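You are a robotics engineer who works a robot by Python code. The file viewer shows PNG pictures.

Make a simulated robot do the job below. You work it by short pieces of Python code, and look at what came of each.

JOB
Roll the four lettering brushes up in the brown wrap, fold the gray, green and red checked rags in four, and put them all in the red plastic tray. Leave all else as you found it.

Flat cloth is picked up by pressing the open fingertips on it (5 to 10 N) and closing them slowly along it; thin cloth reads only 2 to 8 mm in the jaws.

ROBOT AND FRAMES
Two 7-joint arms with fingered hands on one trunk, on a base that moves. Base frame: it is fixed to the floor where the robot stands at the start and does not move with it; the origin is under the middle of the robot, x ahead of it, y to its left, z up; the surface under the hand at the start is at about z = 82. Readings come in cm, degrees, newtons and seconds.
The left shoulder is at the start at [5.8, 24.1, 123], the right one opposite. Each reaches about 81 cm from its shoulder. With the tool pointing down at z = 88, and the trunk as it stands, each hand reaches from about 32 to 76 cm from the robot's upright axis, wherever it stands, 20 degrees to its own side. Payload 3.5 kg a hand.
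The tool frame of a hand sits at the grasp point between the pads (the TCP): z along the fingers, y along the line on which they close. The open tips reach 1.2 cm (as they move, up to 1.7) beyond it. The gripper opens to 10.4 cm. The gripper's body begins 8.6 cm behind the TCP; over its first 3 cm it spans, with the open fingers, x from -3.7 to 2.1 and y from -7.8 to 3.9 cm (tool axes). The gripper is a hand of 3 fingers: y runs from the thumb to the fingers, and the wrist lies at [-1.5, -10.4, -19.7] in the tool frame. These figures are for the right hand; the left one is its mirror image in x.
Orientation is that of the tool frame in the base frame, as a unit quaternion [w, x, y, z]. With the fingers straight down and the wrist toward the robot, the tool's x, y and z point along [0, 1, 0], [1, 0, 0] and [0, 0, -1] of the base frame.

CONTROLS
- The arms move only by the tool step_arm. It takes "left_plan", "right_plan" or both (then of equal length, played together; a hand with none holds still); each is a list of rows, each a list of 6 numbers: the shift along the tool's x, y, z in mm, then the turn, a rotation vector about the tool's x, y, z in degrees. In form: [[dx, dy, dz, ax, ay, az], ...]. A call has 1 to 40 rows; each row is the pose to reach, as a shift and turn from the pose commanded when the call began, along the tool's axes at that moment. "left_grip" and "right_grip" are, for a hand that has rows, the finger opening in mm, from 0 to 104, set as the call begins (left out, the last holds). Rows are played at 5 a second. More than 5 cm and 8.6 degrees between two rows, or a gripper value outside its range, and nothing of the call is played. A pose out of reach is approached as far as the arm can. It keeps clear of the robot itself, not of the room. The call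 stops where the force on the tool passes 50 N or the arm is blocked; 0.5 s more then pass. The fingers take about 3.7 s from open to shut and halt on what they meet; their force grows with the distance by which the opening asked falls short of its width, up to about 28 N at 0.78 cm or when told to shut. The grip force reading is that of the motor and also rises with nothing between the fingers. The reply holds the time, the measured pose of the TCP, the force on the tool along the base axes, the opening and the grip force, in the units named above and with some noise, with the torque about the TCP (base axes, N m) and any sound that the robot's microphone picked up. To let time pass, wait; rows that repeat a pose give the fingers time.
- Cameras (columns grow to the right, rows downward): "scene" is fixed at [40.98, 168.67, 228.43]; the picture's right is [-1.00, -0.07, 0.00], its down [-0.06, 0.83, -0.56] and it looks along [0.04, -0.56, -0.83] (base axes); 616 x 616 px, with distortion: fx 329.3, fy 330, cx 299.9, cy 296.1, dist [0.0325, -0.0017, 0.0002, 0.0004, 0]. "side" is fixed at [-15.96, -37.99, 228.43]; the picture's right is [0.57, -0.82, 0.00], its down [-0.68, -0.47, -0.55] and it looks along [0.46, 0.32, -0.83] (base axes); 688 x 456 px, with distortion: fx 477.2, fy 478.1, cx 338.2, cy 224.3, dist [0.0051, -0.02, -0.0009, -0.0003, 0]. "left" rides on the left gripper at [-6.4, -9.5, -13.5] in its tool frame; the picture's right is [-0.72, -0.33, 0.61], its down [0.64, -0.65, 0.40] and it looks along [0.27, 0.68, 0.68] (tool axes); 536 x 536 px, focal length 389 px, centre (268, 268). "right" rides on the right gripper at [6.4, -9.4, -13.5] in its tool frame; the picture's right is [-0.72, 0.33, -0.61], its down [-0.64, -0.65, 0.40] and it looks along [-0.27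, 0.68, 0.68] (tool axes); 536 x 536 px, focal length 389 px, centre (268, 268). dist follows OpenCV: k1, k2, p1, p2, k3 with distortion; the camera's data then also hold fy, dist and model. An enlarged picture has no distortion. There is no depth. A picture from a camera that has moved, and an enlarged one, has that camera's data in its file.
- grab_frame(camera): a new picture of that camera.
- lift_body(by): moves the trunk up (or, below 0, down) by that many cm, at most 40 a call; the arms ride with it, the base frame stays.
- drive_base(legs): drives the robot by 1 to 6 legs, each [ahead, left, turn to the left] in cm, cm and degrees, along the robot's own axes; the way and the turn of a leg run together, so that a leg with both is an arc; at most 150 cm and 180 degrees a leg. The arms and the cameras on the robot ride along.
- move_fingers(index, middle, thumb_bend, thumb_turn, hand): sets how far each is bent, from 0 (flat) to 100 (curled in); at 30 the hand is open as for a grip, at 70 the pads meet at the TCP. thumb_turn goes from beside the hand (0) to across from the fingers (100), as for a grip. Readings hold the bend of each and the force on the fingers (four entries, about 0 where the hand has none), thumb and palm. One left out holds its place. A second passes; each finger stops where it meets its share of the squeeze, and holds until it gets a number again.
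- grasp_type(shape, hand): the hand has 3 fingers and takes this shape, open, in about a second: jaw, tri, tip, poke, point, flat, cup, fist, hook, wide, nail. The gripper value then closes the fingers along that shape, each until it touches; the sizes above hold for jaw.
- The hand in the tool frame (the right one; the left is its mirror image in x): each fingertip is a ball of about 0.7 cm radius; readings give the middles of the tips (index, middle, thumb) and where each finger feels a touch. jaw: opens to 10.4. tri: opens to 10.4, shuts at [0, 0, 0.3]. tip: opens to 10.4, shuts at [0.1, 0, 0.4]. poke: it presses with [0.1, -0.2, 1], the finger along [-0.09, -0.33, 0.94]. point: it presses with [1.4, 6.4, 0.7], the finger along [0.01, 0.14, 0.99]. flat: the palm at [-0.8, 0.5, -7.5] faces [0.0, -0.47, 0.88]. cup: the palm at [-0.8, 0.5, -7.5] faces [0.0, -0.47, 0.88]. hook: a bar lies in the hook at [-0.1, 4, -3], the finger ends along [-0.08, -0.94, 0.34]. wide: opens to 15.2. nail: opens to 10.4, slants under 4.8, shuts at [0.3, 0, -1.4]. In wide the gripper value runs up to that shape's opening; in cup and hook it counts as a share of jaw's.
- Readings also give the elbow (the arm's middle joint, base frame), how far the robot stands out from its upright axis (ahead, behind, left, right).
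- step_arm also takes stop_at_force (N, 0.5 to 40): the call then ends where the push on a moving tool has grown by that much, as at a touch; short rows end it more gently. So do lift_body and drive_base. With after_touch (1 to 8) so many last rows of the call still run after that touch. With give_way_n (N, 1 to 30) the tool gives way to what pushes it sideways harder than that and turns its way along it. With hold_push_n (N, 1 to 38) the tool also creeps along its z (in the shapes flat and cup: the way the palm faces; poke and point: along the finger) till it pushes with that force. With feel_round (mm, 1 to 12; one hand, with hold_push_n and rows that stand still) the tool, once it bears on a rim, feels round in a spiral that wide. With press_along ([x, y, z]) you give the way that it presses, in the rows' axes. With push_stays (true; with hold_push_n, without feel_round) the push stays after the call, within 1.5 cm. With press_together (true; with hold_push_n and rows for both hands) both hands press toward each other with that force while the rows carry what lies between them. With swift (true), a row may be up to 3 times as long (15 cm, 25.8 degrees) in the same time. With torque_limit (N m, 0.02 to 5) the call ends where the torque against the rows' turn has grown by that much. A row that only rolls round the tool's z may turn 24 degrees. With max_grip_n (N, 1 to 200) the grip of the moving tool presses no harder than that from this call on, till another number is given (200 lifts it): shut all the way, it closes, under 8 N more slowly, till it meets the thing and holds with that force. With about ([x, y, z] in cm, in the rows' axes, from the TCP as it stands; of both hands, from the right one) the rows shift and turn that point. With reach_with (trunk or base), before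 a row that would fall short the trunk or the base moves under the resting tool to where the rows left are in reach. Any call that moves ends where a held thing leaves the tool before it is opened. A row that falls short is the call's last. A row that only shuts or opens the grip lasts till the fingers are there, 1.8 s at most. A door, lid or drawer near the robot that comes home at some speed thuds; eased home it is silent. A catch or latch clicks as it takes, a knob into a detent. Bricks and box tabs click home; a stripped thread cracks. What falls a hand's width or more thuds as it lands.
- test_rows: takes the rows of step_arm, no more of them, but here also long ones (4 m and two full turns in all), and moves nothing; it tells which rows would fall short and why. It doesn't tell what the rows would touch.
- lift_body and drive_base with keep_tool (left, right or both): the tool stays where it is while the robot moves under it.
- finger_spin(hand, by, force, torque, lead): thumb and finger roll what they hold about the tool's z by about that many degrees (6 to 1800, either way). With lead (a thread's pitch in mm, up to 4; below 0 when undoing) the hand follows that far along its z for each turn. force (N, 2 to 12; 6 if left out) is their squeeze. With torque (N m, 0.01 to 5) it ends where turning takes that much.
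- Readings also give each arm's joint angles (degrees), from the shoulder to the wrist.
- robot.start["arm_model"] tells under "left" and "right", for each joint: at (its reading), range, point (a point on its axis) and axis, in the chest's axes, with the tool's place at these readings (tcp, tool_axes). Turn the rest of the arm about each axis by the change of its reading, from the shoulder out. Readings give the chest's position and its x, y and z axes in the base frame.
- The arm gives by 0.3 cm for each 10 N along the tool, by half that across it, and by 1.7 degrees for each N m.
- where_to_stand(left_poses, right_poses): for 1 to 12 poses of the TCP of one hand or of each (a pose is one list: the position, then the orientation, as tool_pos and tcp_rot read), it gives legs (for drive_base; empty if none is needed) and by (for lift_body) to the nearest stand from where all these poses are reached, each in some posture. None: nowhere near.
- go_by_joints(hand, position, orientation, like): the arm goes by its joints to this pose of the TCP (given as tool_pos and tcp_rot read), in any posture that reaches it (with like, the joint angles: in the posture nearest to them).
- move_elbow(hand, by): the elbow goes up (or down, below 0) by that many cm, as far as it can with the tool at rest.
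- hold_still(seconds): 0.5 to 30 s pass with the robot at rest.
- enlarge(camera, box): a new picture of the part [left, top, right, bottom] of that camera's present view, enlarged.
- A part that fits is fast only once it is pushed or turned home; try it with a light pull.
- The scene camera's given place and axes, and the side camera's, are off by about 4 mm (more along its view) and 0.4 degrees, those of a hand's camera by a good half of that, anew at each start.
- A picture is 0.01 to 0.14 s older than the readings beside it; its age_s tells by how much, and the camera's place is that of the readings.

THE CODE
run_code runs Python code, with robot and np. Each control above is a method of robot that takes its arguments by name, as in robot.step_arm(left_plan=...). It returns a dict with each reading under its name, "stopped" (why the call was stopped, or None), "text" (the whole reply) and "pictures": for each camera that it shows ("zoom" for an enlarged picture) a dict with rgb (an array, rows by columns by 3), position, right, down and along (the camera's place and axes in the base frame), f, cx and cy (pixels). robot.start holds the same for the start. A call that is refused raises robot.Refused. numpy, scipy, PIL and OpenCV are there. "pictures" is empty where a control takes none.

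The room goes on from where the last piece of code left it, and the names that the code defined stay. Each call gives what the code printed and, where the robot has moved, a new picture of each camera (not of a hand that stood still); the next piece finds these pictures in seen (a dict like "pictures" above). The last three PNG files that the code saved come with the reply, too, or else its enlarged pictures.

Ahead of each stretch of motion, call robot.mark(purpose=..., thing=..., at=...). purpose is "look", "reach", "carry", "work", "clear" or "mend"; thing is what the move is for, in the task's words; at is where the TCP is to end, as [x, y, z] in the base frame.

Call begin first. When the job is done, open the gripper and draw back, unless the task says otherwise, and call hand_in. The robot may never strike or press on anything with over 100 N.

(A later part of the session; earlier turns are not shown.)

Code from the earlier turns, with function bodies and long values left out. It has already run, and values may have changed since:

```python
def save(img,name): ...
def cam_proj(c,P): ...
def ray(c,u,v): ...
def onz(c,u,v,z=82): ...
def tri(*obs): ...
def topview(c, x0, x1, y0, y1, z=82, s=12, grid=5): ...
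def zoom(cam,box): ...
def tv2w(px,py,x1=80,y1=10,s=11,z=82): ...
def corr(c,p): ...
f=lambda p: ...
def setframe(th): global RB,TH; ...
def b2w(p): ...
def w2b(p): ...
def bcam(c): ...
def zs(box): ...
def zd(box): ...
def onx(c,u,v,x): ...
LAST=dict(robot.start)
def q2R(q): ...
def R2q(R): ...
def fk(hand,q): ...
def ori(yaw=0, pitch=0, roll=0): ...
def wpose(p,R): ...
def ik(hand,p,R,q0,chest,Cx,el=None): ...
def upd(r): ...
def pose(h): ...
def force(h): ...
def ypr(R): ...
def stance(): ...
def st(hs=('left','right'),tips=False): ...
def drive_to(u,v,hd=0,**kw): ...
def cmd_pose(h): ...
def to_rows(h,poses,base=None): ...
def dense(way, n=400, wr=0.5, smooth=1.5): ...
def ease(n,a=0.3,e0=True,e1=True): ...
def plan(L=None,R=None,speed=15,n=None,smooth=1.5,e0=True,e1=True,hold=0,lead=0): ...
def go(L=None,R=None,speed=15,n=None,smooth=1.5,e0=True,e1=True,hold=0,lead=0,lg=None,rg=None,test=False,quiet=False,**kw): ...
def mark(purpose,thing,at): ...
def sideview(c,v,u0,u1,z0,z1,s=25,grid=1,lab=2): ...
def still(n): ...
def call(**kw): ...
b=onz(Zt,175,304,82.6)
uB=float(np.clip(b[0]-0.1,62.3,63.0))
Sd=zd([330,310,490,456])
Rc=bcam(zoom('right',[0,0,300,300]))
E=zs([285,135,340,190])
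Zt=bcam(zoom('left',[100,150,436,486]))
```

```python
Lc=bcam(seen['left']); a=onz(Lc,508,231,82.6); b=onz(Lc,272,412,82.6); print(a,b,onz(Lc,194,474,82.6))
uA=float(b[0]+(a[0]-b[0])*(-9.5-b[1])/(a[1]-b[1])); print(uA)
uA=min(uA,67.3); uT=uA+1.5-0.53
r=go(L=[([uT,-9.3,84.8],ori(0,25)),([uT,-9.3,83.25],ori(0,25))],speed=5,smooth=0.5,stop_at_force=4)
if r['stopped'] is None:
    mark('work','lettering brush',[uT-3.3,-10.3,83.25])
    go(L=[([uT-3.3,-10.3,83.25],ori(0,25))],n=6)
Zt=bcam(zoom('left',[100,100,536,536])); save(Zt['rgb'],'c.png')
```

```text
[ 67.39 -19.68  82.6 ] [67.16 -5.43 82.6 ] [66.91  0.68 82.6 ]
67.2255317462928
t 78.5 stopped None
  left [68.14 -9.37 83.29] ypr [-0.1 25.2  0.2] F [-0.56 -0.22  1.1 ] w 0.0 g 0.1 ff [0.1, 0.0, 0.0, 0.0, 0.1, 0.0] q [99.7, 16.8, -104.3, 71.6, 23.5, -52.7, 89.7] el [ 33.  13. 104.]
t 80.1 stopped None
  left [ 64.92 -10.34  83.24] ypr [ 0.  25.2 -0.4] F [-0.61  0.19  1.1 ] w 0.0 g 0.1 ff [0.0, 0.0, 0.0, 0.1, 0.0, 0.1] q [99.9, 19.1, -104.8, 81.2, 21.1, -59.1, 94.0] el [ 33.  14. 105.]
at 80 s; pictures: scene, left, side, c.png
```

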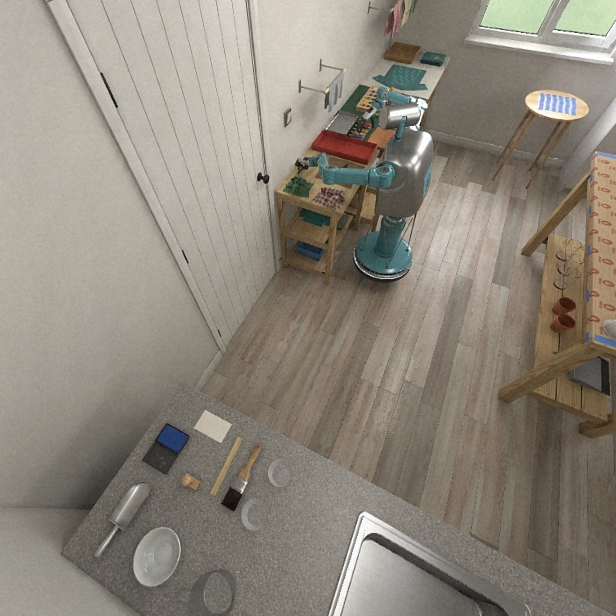

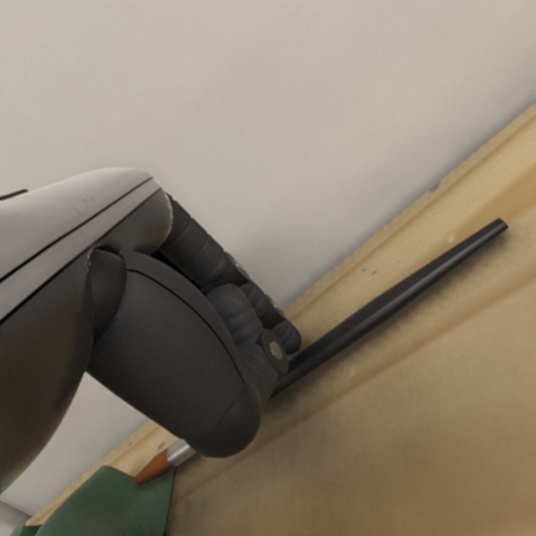

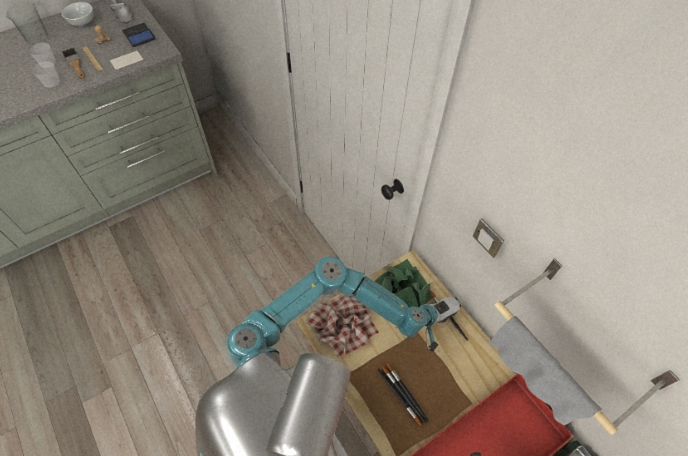

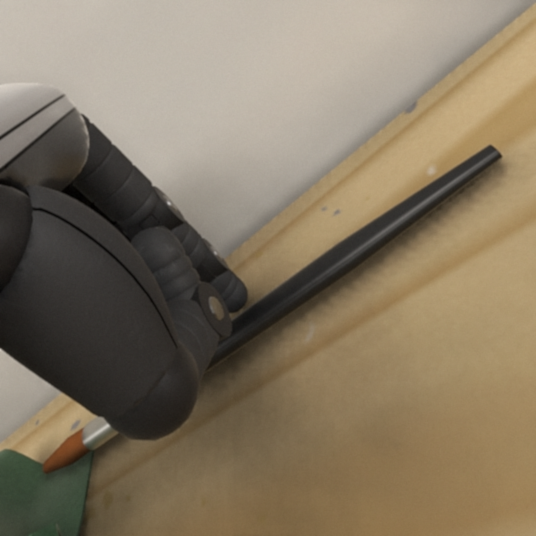

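```python
Lc=bcam(seen['left']); a=onz(Lc,504,223,82.6); b=onz(Lc,135,481,82.6); c=onz(Zt,260,314,82.6); print(a,b,c)
yawA=float(np.degrees(np.arctan2(-(b[0]-a[0]),b[1]-a[1]))); vA=(a[1]+b[1])/2+0.3; uA=float(a[0]+(c[0]-a[0])*(vA-a[1])/(c[1]-a[1])); print(yawA,uA,vA)
mark('reach','lettering brush',[uA,vA,81.4])
go(L=[([65,-10.3,85.5],ori(0,23)),([62,vA,86.2],ori(yawA,0))],speed=16,smooth=0.8)
r=upd(robot.grasp_type(shape='nail',hand='left'))
go(L=[([62.8,vA,85.6],ori(yawA,0)),([uA-0.1,vA,83.4],ori(yawA,0))],n=14,lg=22); st(['left'],True)
Zt=bcam(zoom('left',[200,150,536,486])); save(Zt['rgb'],'a.png')
```

```text
[ 63.17 -19.96  82.6 ] [64.57  0.81 82.6 ] [ 63.88 -11.26  82.6 ]
-3.874523256841579 64.04469692021091 -9.276188770158601
t 81.8 stopped None
  left [61.97 -9.17 86.18] ypr [-3.7 -0.2  0.1] F [ 0.07 -0.19  0.1 ] w 0.0 g 0.2 ff [0.0, 0.0, 0.1, 0.0, 0.1, 0.0] q [107.9, 18.3, -99.6, 71.6, 64.4, -61.3, 59.6] el [ 33.  13. 109.]
t 85.8 stopped None
  left [63.94 -9.25 83.32] ypr [-4.1 -0.1 -0.1] F [-0.02 -0.22  0.1 ] w 2.21 g 0.1 ff [0.0, 0.0, 0.1, 0.1, 0.0, 0.0] q [104.0, 15.2, -99.3, 63.3, 63.9, -57.0, 55.6] el [ 33.  12. 107.]
t 85.8 stopped None
  left [63.94 -9.25 83.32] ypr [-4.1 -0.1 -0.1] F [-0.02 -0.22  0.1 ] w 2.21 g 0.1 ff [0.0, 0.0, 0.1, 0.1, 0.0, 0.0] q [104.0, 15.2, -99.3, 63.3, 63.9, -57.0, 55.6] el [ 33.  12. 107.]
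    tips [[-0.19, 1.76, -1.35], [0.93, -0.42, -4.72], [-0.21, -1.91, -1.48]] bend [72.0, 93.0, 50.0, 100.0]
at 86 s; pictures: scene, left, side, a.png
```

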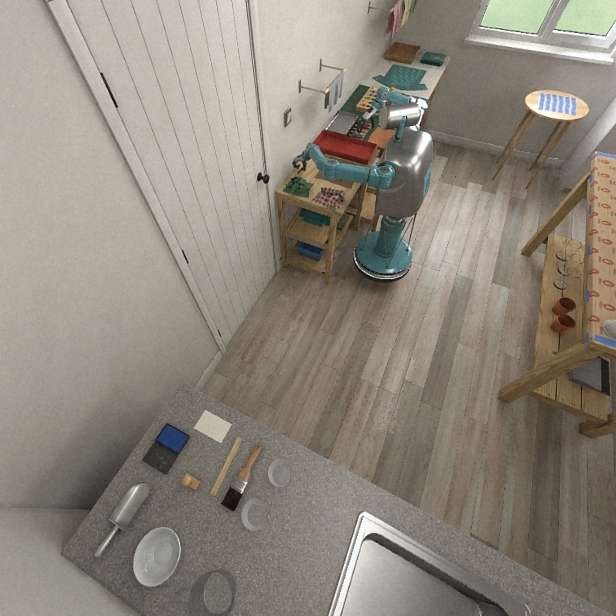

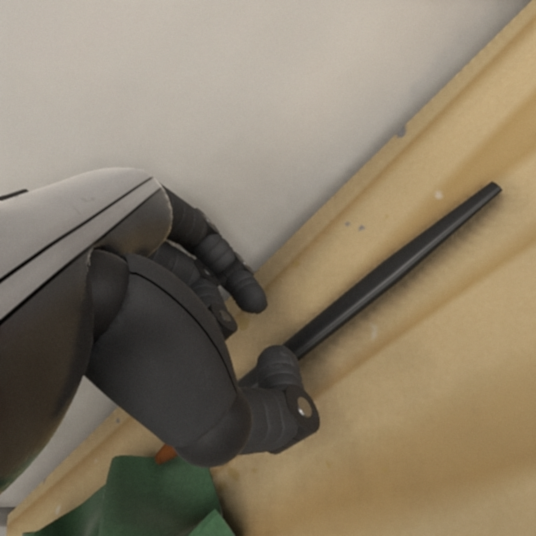

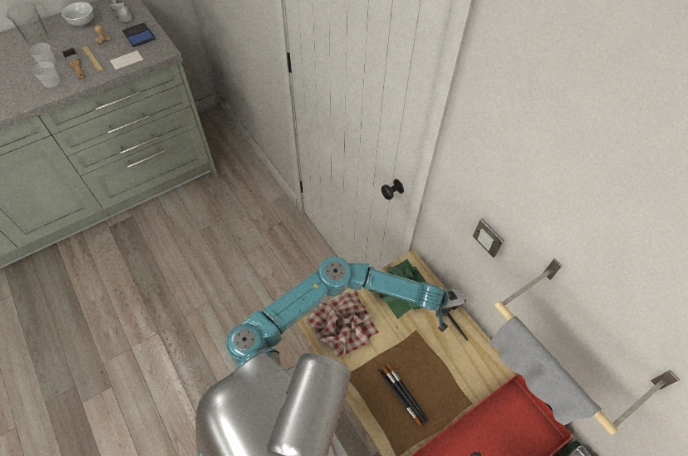

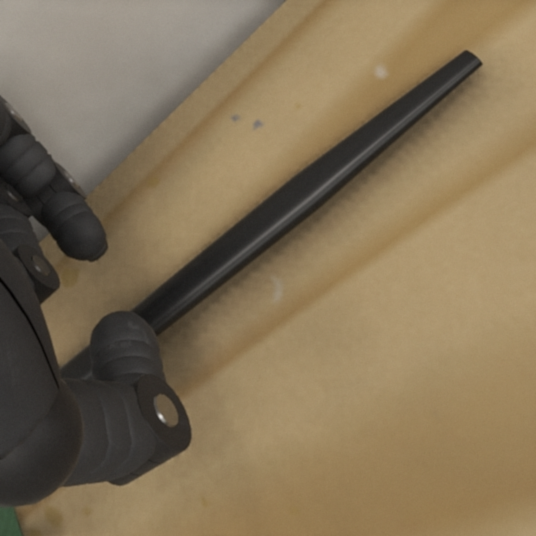

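```python
b=onz(Zt,150,314,82.6); print(b,onz(Zt,475,57,82.6))
uB=float(np.clip(b[0],63.5,64.2))
Sd=zd([330,310,490,456]); save(topview(Sd,18,58,-40,4,z=82.7,s=20,grid=2),'c.png')
go(L=[([uB,-9.25,80.8],ori(-4,0))],n=6,stop_at_force=3); st(['left'],True)
if pose('left')[0][2]<81.6:
    call(left_plan=still(4),left_grip=0,max_grip_n=6,hold_push_n=3)
    if LAST['left_width']>0.4:
        mark('carry','lettering brush',[33.2,-21,83.1])
        p,R=pose('left'); r=go(L=[(p+[-0.2,-1.2,3.0],R),([57,-17,86.5],ori(-2)),([38,-21,86.3],ori(1.5)),([33.2,-21,84.5],ori(1.5))],speed=14); st(['left'],True)
Rc=bcam(zoom('right',[0,0,300,300])); save(Rc['rgb'],'a.png')
Sd=zd([330,310,490,456]); save(topview(Sd,18,58,-40,4,z=82.7,s=20,grid=2),'b.png')
```

```text
[63.94 -9.37 82.6 ] [ 63.17 -19.99  82.6 ]
t 87.7 stopped stopped in row 6 (left hand): the force on the tool changed by as much as was asked; the commanded pose now lies on the row's line, as far along as the tool got
  left [63.98 -9.24 81.3 ] ypr [-4.1 -0.1 -0.1] F [-0.43 -0.28  1.4 ] w 2.21 g 0.0 ff [0.9, 0.0, 0.0, 0.1, 0.0, 0.0] q [102.7, 14.6, -101.3, 62.3, 63.2, -54.6, 56.8] el [ 33.  12. 106.]
t 87.7 stopped stopped in row 6 (left hand): the force on the tool changed by as much as was asked; the commanded pose now lies on the row's line, as far along as the tool got
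  left [63.98 -9.24 81.3 ] ypr [-4.1 -0.1 -0.1] F [-0.43 -0.28  1.4 ] w 2.21 g 0.0 ff [0.9, 0.0, 0.0, 0.1, 0.0, 0.0] q [102.7, 14.6, -101.3, 62.3, 63.2, -54.6, 56.8] el [ 33.  12. 106.]
    tips [[-0.27, 1.84, -1.4], [0.93, -0.42, -4.72], [-0.21, -1.91, -1.48]] bend [72.0, 93.0, 50.0, 100.0]
t 89.7 stopped None
  left [63.99 -9.25 81.31] ypr [-4.1  0.1 -0.2] F [0.08 0.35 4.3 ] w 0.67 g 5.8 ff [7.7, 0.0, 0.0, 0.0, 5.1, 0.0] q [102.6, 14.6, -101.2, 62.2, 63.1, -54.5, 56.8] el [ 33.  12. 106.]
    tips [[-0.31, 0.89, -1.4], [0.88, -0.46, -5.63], [-0.26, -1.34, -1.62]] bend [75.0, 99.0, 50.0, 100.0]
t 93.7 stopped None
  left [ 33.16 -21.06  84.29] ypr [ 1.4 -0.2  0.3] F [ 0.07 -0.19 -0.1 ] w 0.64 g 6.0 ff [4.7, 0.1, 0.1, 0.0, 4.3, 0.0] q [109.9, 2.7, -101.1, 121.7, 57.7, -97.7, 121.8] el [ 34.   5. 110.]
t 93.7 stopped None
  left [ 33.16 -21.06  84.29] ypr [ 1.4 -0.2  0.3] F [ 0.07 -0.19 -0.1 ] w 0.64 g 6.0 ff [4.7, 0.1, 0.1, 0.0, 4.3, 0.0] q [109.9, 2.7, -101.1, 121.7, 57.7, -97.7, 121.8] el [ 34.   5. 110.]
    tips [[-0.39, 0.9, -1.44], [0.87, -0.33, -5.9], [-0.26, -1.34, -1.62]] bend [75.0, 100.0, 50.0, 100.0]
at 94 s; pictures: scene, left, side, c.png, a.png, b.png
```

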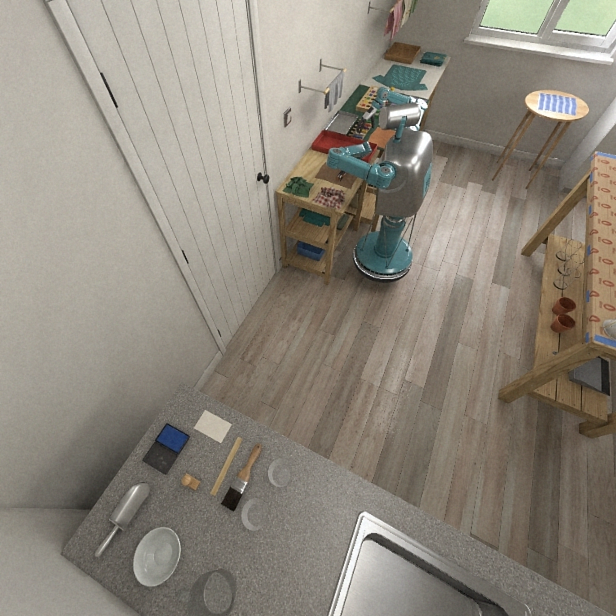

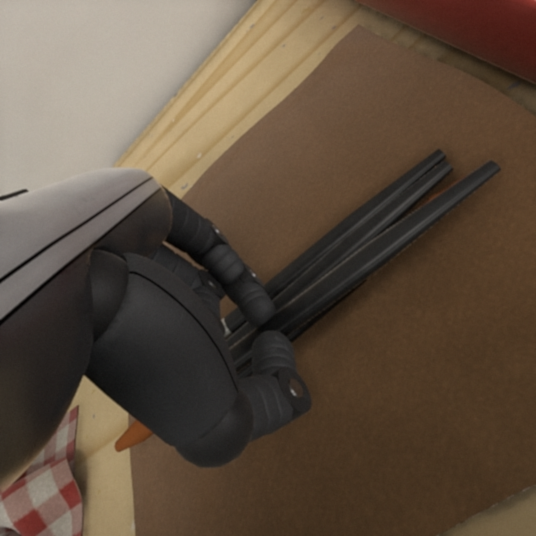

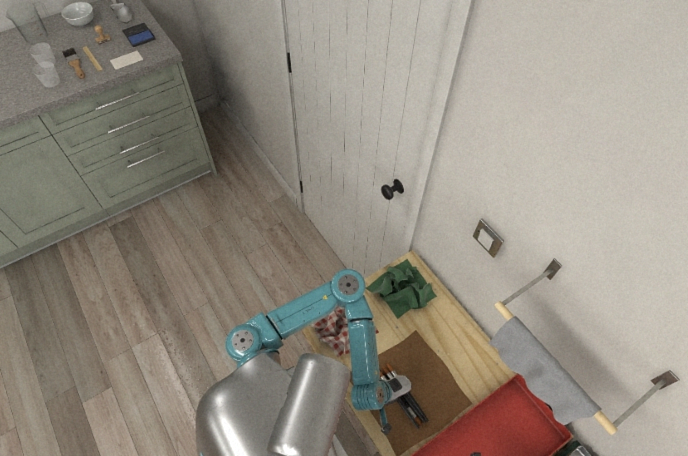

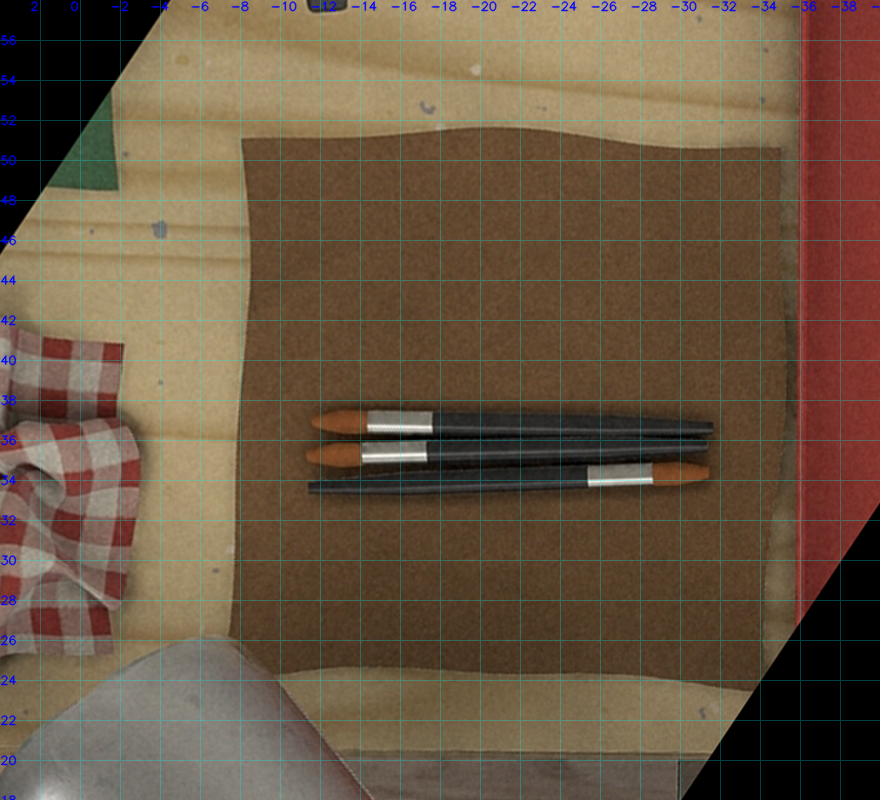

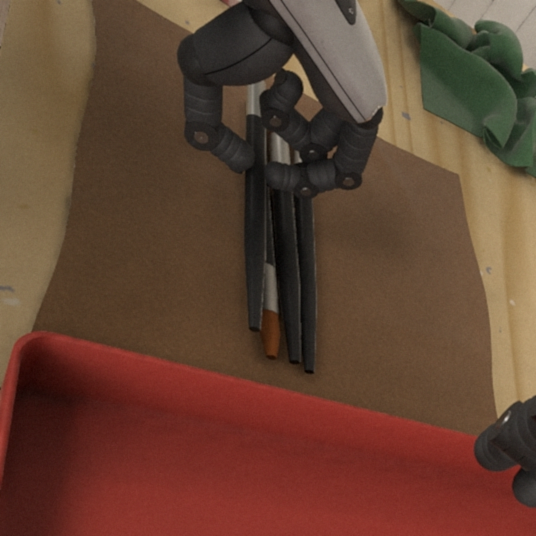

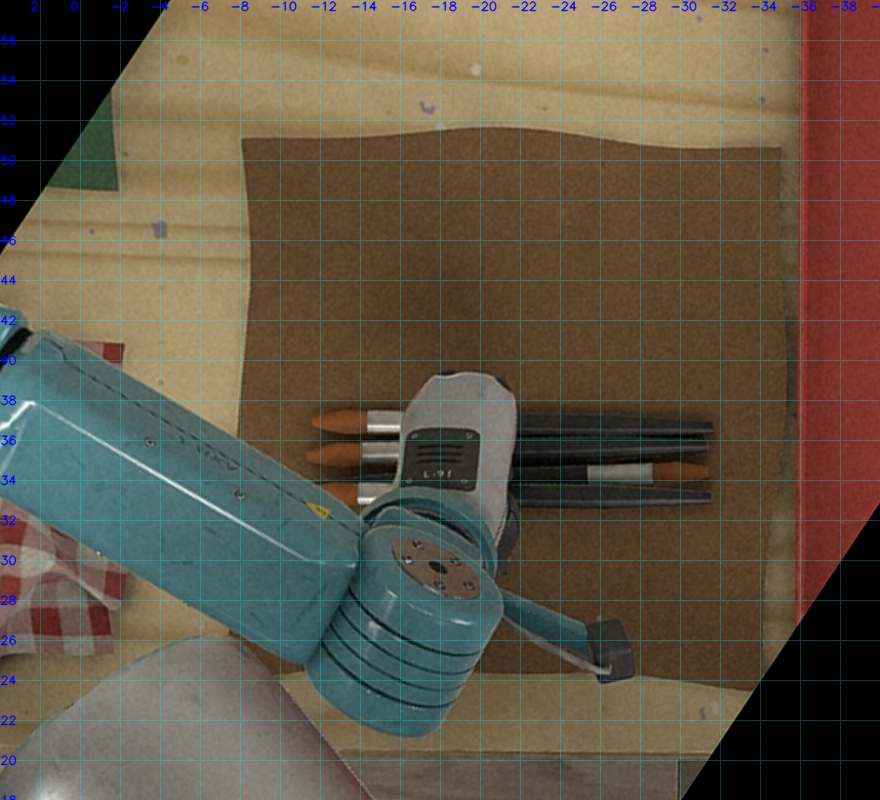

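```python
go(L=[([33.3,-20.85,83.05],ori(4))],speed=6)
call(left_plan=still(2),left_grip=16)
mark('clear','lettering brush',[33.3,-20.85,97])
r=upd(robot.lift_body(by=14,keep_tool='right')); st(); print(w2b(LAST['chest position']))
r=upd(robot.grasp_type(shape='jaw',hand='left'))
Lw=[([28,-13,90],ori(-6)),([26.0,-12,85],ori(-6))]; Rw=[([28,-36,95],ori(20)),([25.4,-30.5,90],ori(6)),([25.4,-30.5,85],ori(6))]
r=go(L=Lw,R=Rw,test=True)
print(robot.test_rows(left_plan=to_rows('left',[(np.array([26,-12,83.]),ori(-6)),(np.array([38,-12,85.]),ori(-6,-30)),(np.array([50.5,-12,83.]),ori(-6))]),right_plan=to_rows('right',[(np.array([25.4,-30.5,83.]),ori(6)),(np.array([38,-30.5,85.]),ori(6,-30)),(np.array([50.5,-30.5,83.]),ori(6))]))['text'])
Rc=bcam(zoom('right',[0,0,300,300])); save(Rc['rgb'],'a.png')
Lc=bcam(zoom('left',[200,200,536,536])); save(topview(Lc,18,58,-40,4,z=82.2,s=20,grid=2),'b.png')
save(topview(Rc,18,58,-40,4,z=82.2,s=20,grid=2),'c.png')
```

```text
t 94.6 stopped None
  left [ 33.36 -20.81  83.11] ypr [4.3 0.2 0. ] F [0.24 0.2  0.5 ] w 0.64 g 6.5 ff [4.8, 0.0, 0.0, 0.0, 4.3, 0.0] q [108.3, 2.2, -102.6, 120.9, 56.3, -98.7, 124.6] el [ 34.   5. 109.]
t 96.0 stopped None
  left [ 33.37 -20.82  83.1 ] ypr [4.1 0.2 0. ] F [-0.09 -0.04  0.3 ] w 1.63 g 0.1 ff [0.0, 0.1, 0.0, 0.1, 0.0, 0.0] q [108.3, 2.2, -102.6, 120.9, 56.3, -98.6, 124.5] el [ 34.   5. 109.]
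    tips [[-0.25, 1.64, -1.36], [0.89, -0.42, -4.84], [-0.32, -1.52, -1.55]] bend [73.0, 94.0, 50.0, 100.0]
t 98.6 stopped None
  left [ 33.3  -20.82  97.01] ypr [4.1 0.2 0. ] F [-0.07  0.19 -0.2 ] w 1.66 g 0.0 ff [0.0, 0.0, 0.1, 0.0, 0.1, 0.0] q [73.0, 5.7, -80.1, 113.4, 32.1, -113.0, 94.6] el [ 27.   7. 110.]
  right [ 31.94 -49.97  98.94] ypr [54.9 -0.3  0.1] F [-0.22  0.56 -0.5 ] w 10.37 g 0.1 ff [0.1, 0.1, 0.0, 0.0, 0.0, 0.0] q [110.2, 86.9, -110.5, 118.5, 105.6, -50.8, -31.4] el [  2. -71. 122.]
[ -3.7  -16.97 122.15]
14 rows: right hand would fall short: row 7, 8, 9, 10, 11, 12, 13, 14 (row 7: joint 4 at its end (1 is at the shoulder); short by 1.2 cm and 3.0 degrees; another posture of the arm reaches the last pose; with reach_with the robot looks for a place from which the rows are in reach)
left fingertips at the last pose, as now bent (base frame): [[24.5, -23.9, 84.7], [24.9, -22.2, 84.6], [14.6, -18.2, 84.8]]
right fingertips at the last pose, as now bent (base frame): [[18.2, -38.7, 84.7], [17.8, -40.4, 84.6], [6.7, -36.1, 84.8]]
every row is in reach
left fingertips at the last pose, as now bent (base frame): [[47.3, -32.8, 82.7], [47.7, -31.1, 82.6], [37.4, -27.1, 82.8]]
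right fingertips at the last pose, as now bent (base frame): [[41.5, -47.9, 82.7], [41.2, -49.5, 82.6], [30.1, -45.3, 82.8]]
at 100 s; pictures: scene, left, side, a.png, b.png, c.png
```

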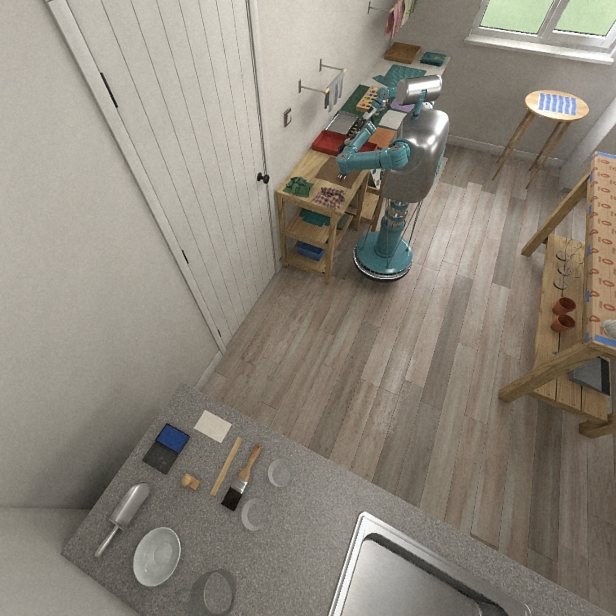

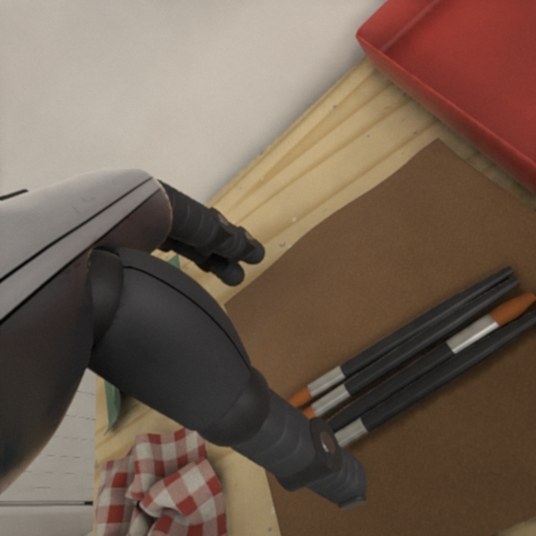

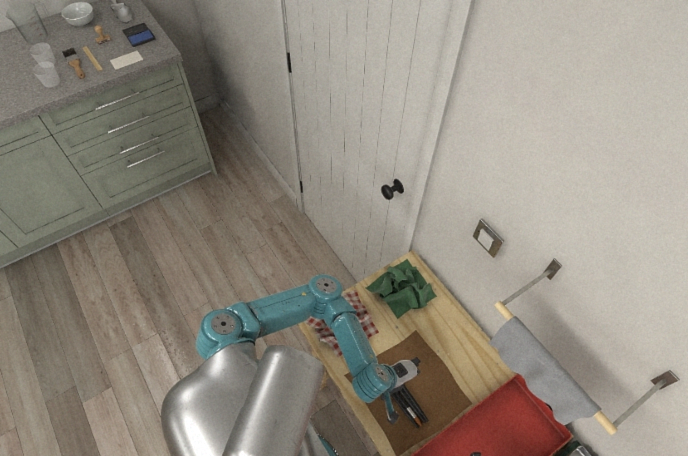

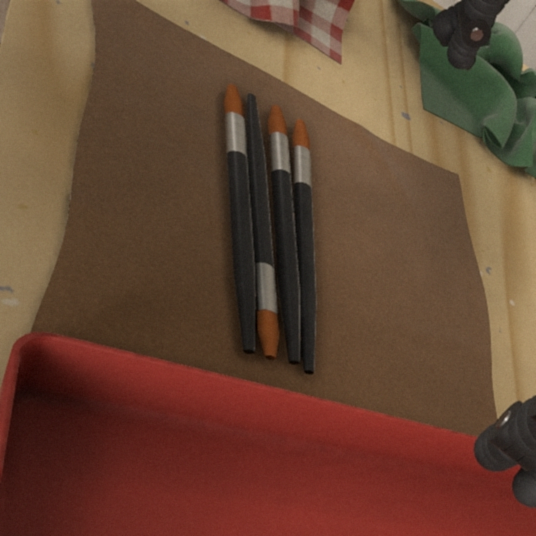

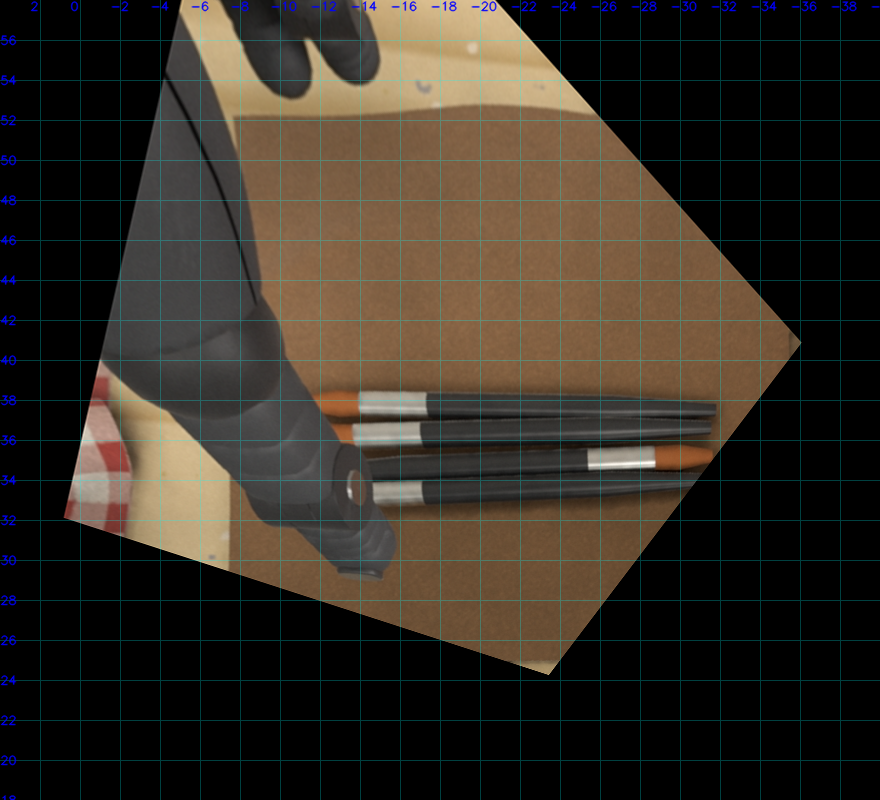

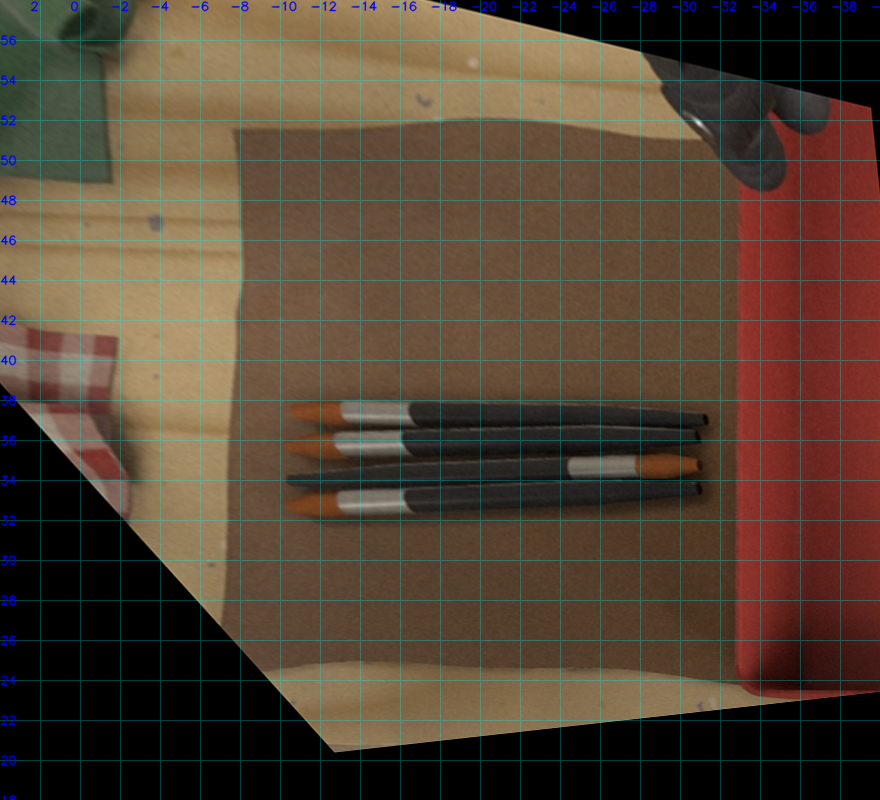

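```python
Lw=[([29,-12.5,90],ori(-6)),([26.0,-12,85],ori(-6))]
for Rw in ([([34,-37,96],ori(20)),([31,-30.5,89],ori(6)),([25.3,-30.5,85],ori(6))],
           [([36,-40,96],ori(10)),([34,-30.5,89],ori(6)),([25.3,-30.5,85],ori(6))]):
    r=go(L=Lw,R=Rw,test=True)
```

```text
16 rows: every row is in reach
left fingertips at the last pose, as now bent (base frame): [[24.8, -24.0, 84.7], [25.5, -22.4, 84.6], [14.6, -18.0, 84.8]]
right fingertips at the last pose, as now bent (base frame): [[18.1, -38.7, 84.7], [17.7, -40.3, 84.6], [6.6, -36.1, 84.8]]
20 rows: every row is in reach
left fingertips at the last pose, as now bent (base frame): [[24.8, -24.0, 84.7], [25.5, -22.4, 84.6], [14.6, -18.0, 84.8]]
right fingertips at the last pose, as now bent (base frame): [[18.1, -38.7, 84.7], [17.7, -40.3, 84.6], [6.6, -36.1, 84.8]]
at 100 s; pictures: scene, side
```

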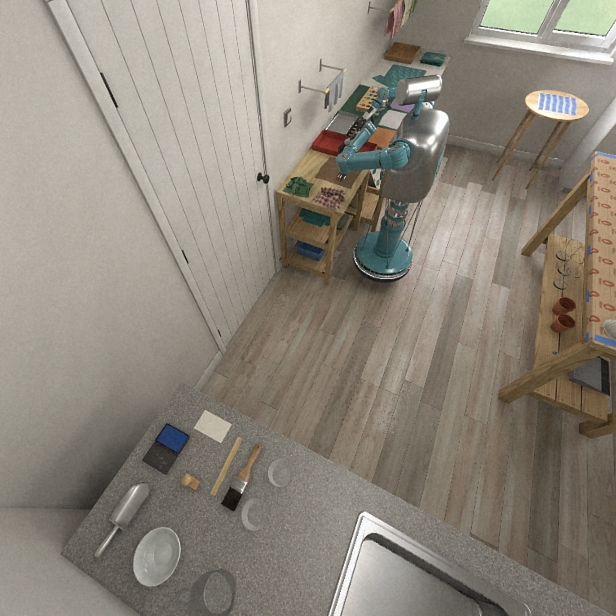

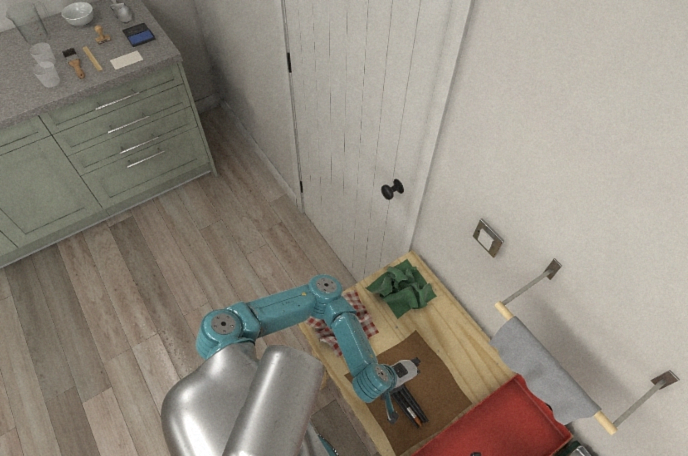

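```python
Lw=[([30,-12.5,90],ori(-5)),([27.75,-12,84.2],ori(-5))]
Rw=[([34,-37,96],ori(20)),([31,-30.5,89],ori(5)),([27.0,-30.5,84.2],ori(5))]
mark('reach','brown wrap',[27.4,-21,83.3])
go(L=Lw,R=Rw,speed=16,lg=30,rg=30); st(tips=True)
Lc=bcam(zoom('left',[150,200,486,536])); save(Lc['rgb'],'a.png')
Rc=bcam(zoom('right',[50,200,386,536])); save(Rc['rgb'],'b.png')
```

```text
t 103.1 stopped None
  left [ 27.72 -12.06  84.17] ypr [-4.6 -0.2 -0.1] F [ 0.45 -0.04  0.3 ] w 3.07 g 0.0 ff [0.1, 0.0, 0.1, 0.0, 0.0, 0.1] q [68.0, 26.0, -104.5, 127.1, 17.1, -93.4, 102.5] el [ 23.  17. 108.]
  right [ 26.96 -30.5   84.17] ypr [ 5.2 -0.   0. ] F [ 0.5   0.09 -0.4 ] w 3.04 g 0.1 ff [0.1, 0.0, 0.0, 0.1, 0.1, 0.0] q [77.9, 41.0, -117.4, 135.8, 13.5, -82.5, 105.4] el [ 21. -59. 113.]
t 103.1 stopped None
  left [ 27.72 -12.06  84.17] ypr [-4.6 -0.2 -0.1] F [ 0.45 -0.04  0.3 ] w 3.07 g 0.0 ff [0.1, 0.0, 0.1, 0.0, 0.0, 0.1] q [68.0, 26.0, -104.5, 127.1, 17.1, -93.4, 102.5] el [ 23.  17. 108.]
    tips [[-0.61, 2.19, 0.38], [1.14, 2.23, 0.36], [-0.01, -2.24, 0.34]] bend [59.0, 59.0, 58.0, 100.0]
  right [ 26.96 -30.5   84.17] ypr [ 5.2 -0.   0. ] F [ 0.5   0.09 -0.4 ] w 3.04 g 0.1 ff [0.1, 0.0, 0.0, 0.1, 0.1, 0.0] q [77.9, 41.0, -117.4, 135.8, 13.5, -82.5, 105.4] el [ 21. -59. 113.]
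    tips [[0.61, 2.16, 0.33], [-1.18, 2.22, 0.4], [0.01, -2.29, 0.32]] bend [59.0, 58.0, 58.0, 100.0]
at 103 s; pictures: scene, right, left, side, a.png, b.png
```

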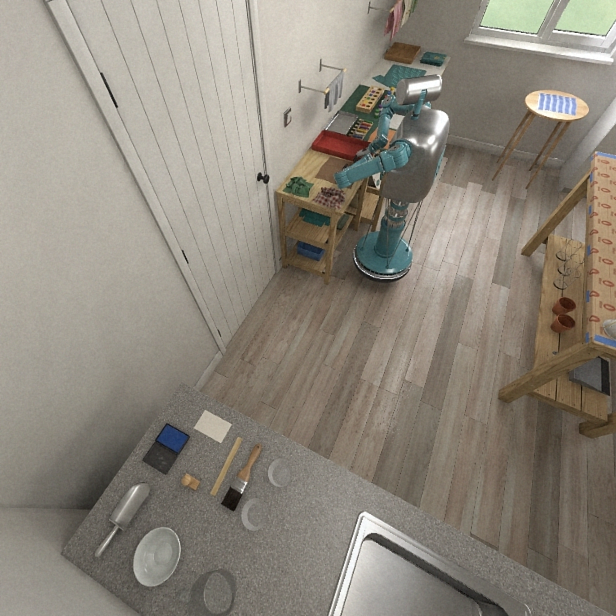

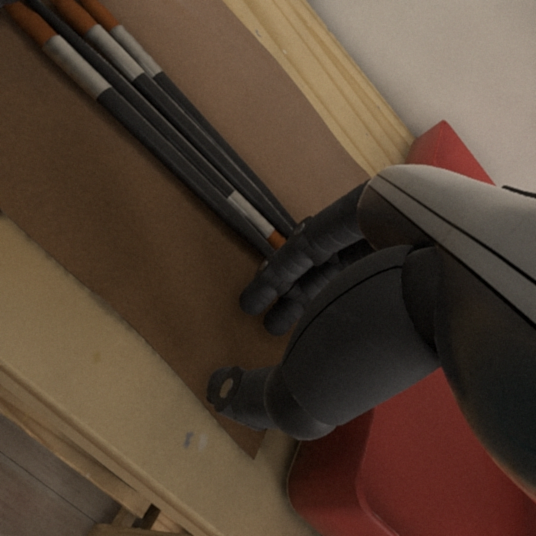

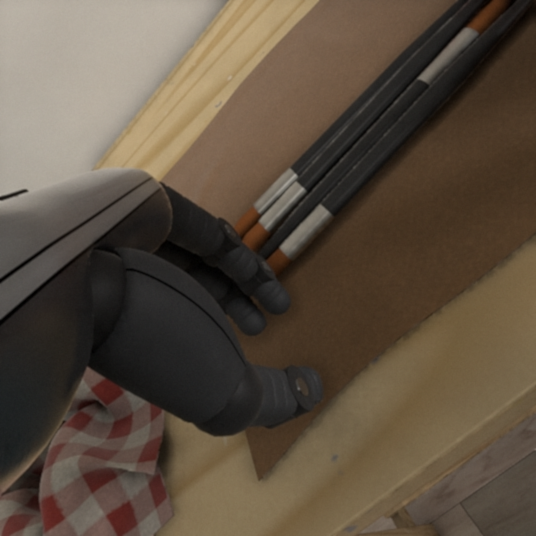

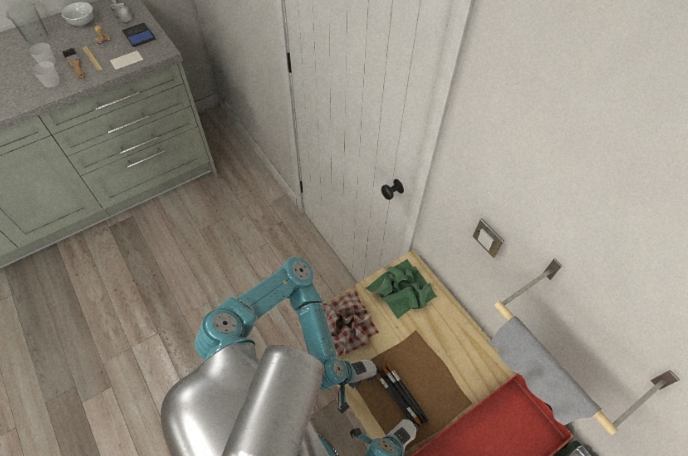

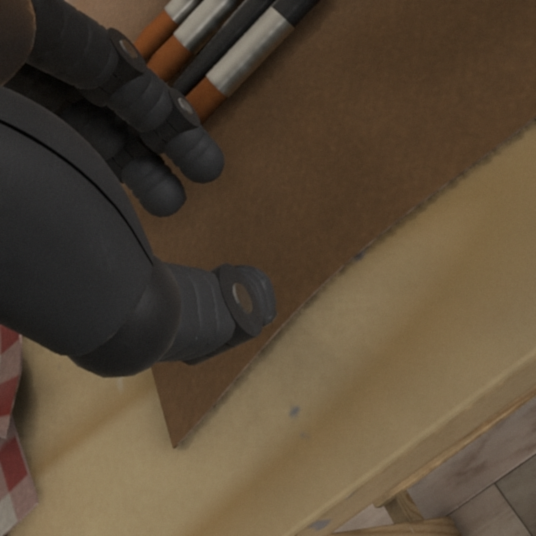

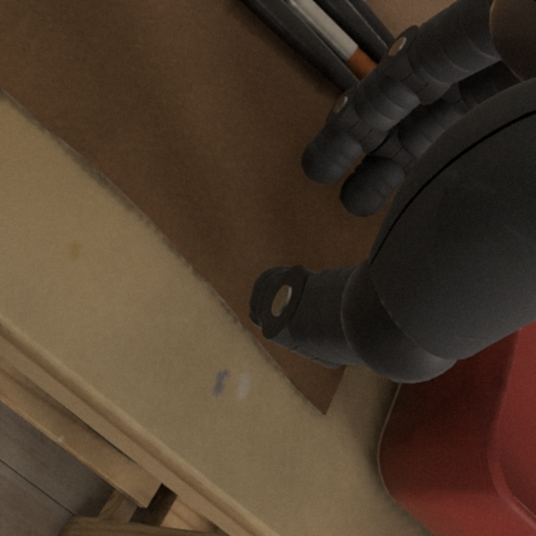

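```python
def tipsw(h):
    p,R=pose(h); return np.array(LAST[h+'_fingertips'])@R.T+p
print(tipsw('left'),tipsw('right'))
print('L edge',onz(Lc,250,365,82.2),onz(Lc,285,322,82.2),onz(Lc,330,280,82.2),'R edge',onz(Rc,240,318,82.2),onz(Rc,275,358,82.2),onz(Rc,200,277,82.2))
pl,Rl=pose('left');pr,Rr=pose('right')
go(L=[([pl[0],pl[1],83.45],Rl)],R=[([pr[0],pr[1],83.45],Rr)],n=2)
call(left_plan=still(6),right_plan=still(6),hold_push_n=6)
```

```text
[[ 29.85 -12.84  83.78]
 [ 30.03 -11.1   83.8 ]
 [ 25.48 -11.89  83.84]] [[ 29.06 -29.7   83.84]
 [ 29.28 -31.47  83.77]
 [ 24.68 -30.7   83.85]]
L edge [ 24.95 -10.26  82.2 ] [ 25.24 -11.8   82.2 ] [ 25.32 -13.53  82.2 ] R edge [ 24.42 -30.35  82.2 ] [ 24.22 -31.82  82.2 ] [ 24.55 -28.78  82.2 ]
t 104.0 stopped None
  left [ 27.77 -12.06  83.46] ypr [-4.6 -0.1 -0.2] F [ 0.02 -0.32 -0.2 ] w 3.07 g 0.1 ff [0.1, 0.0, 0.1, 0.0, 0.1, 0.0] q [68.4, 25.7, -106.0, 126.2, 16.7, -92.4, 103.5] el [ 23.  17. 108.]
  right [ 26.96 -30.5   83.43] ypr [5.2 0.1 0.1] F [-0.18  0.47  0.1 ] w 3.04 g 0.0 ff [0.0, 0.0, 0.0, 0.0, 0.0, 0.0] q [77.1, 40.8, -117.7, 134.8, 12.5, -82.0, 105.5] el [ 20. -59. 112.]
t 105.7 stopped None
  left [ 27.86 -12.08  83.25] ypr [-4.5  0.1 -0.3] F [0.08 0.89 5.6 ] w 3.01 g 0.0 ff [0.1, 0.0, 0.1, 0.0, 0.1, 0.1] q [68.1, 25.7, -106.1, 125.8, 16.1, -92.1, 103.6] el [ 23.  17. 108.]
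    tips [[-0.61, 2.1, 0.41], [1.14, 2.23, 0.36], [0.0, -2.3, 0.34]] bend [59.0, 59.0, 58.0, 100.0]
  right [ 26.99 -30.47  83.24] ypr [ 5.2 -0.1  0.1] F [-0.06 -0.13  4.7 ] w 3.04 g 0.1 ff [0.1, 0.0, 0.1, 0.0, 0.1, 0.0] q [76.8, 40.8, -117.6, 134.4, 12.5, -81.5, 105.4] el [ 20. -59. 112.]
    tips [[0.61, 2.16, 0.33], [-1.05, 2.18, 0.36], [0.01, -2.29, 0.32]] bend [58.0, 59.0, 59.0, 100.0]
at 106 s; pictures: scene, right, left, side
```

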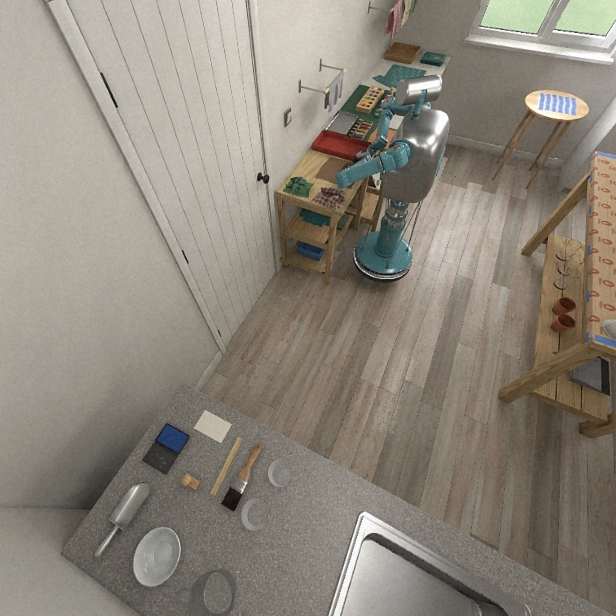

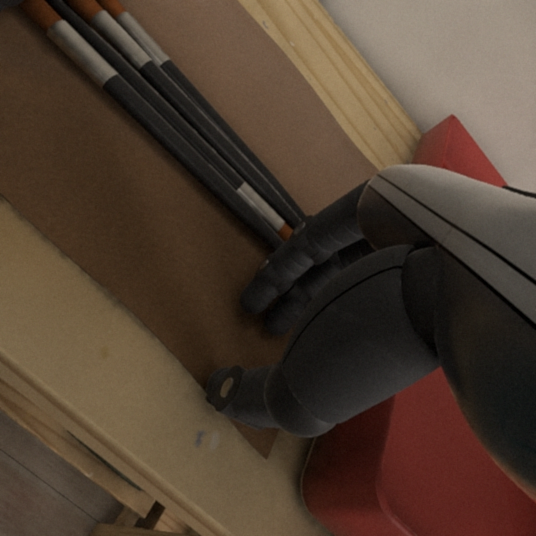

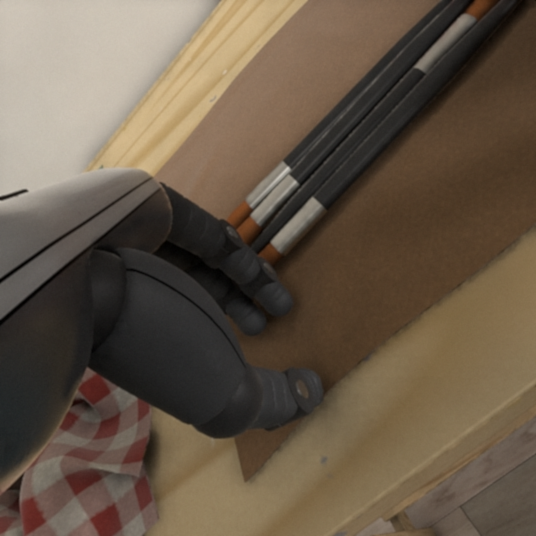

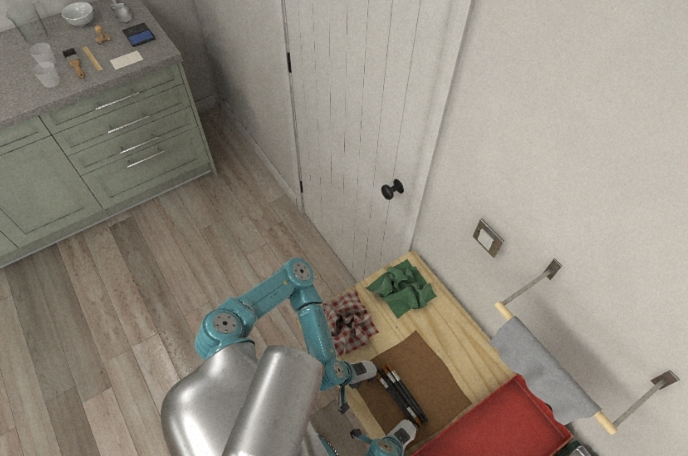

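```python
rows=[[0,8*min(1,(i+1)/6),0,0,0,0] for i in range(8)]
call(left_plan=rows,right_plan=rows,left_grip=0,right_grip=0,max_grip_n=15,hold_push_n=6)
Lc=bcam(zoom('left',[180,200,480,500])); save(Lc['rgb'],'a.png')
Rc=bcam(zoom('right',[56,200,356,500])); save(Rc['rgb'],'b.png')
E=zs([315,155,360,200]); save(E['rgb'],'c.png')
```

```text
t 107.8 stopped None
  left [ 28.47 -12.15  83.3 ] ypr [-4.7 -0.2 -0.3] F [-1.26 -0.07  5.2 ] w 0.0 g 14.8 ff [0.1, 0.0, 0.0, 0.0, 0.0, 0.0] q [68.5, 25.8, -105.3, 124.8, 17.1, -90.9, 102.6] el [ 23.  17. 108.]
    tips [[-0.86, 0.24, 0.35], [1.11, 0.25, 0.39], [-0.04, -0.69, 0.46]] bend [69.0, 71.0, 70.0, 100.0]
  right [ 27.78 -30.33  83.31] ypr [5.2 0.1 0.2] F [-0.45  1.97  5.8 ] w 0.0 g 14.3 ff [0.0, 0.0, 0.0, 0.0, 0.1, 0.0] q [77.2, 40.7, -116.9, 133.2, 13.3, -80.5, 104.8] el [ 20. -59. 112.]
    tips [[0.41, 0.46, 0.45], [-0.93, 0.16, 0.48], [-0.06, -0.79, 0.42]] bend [69.0, 71.0, 70.0, 100.0]
at 108 s; pictures: scene, right, left, side, a.png, b.png, c.png
```

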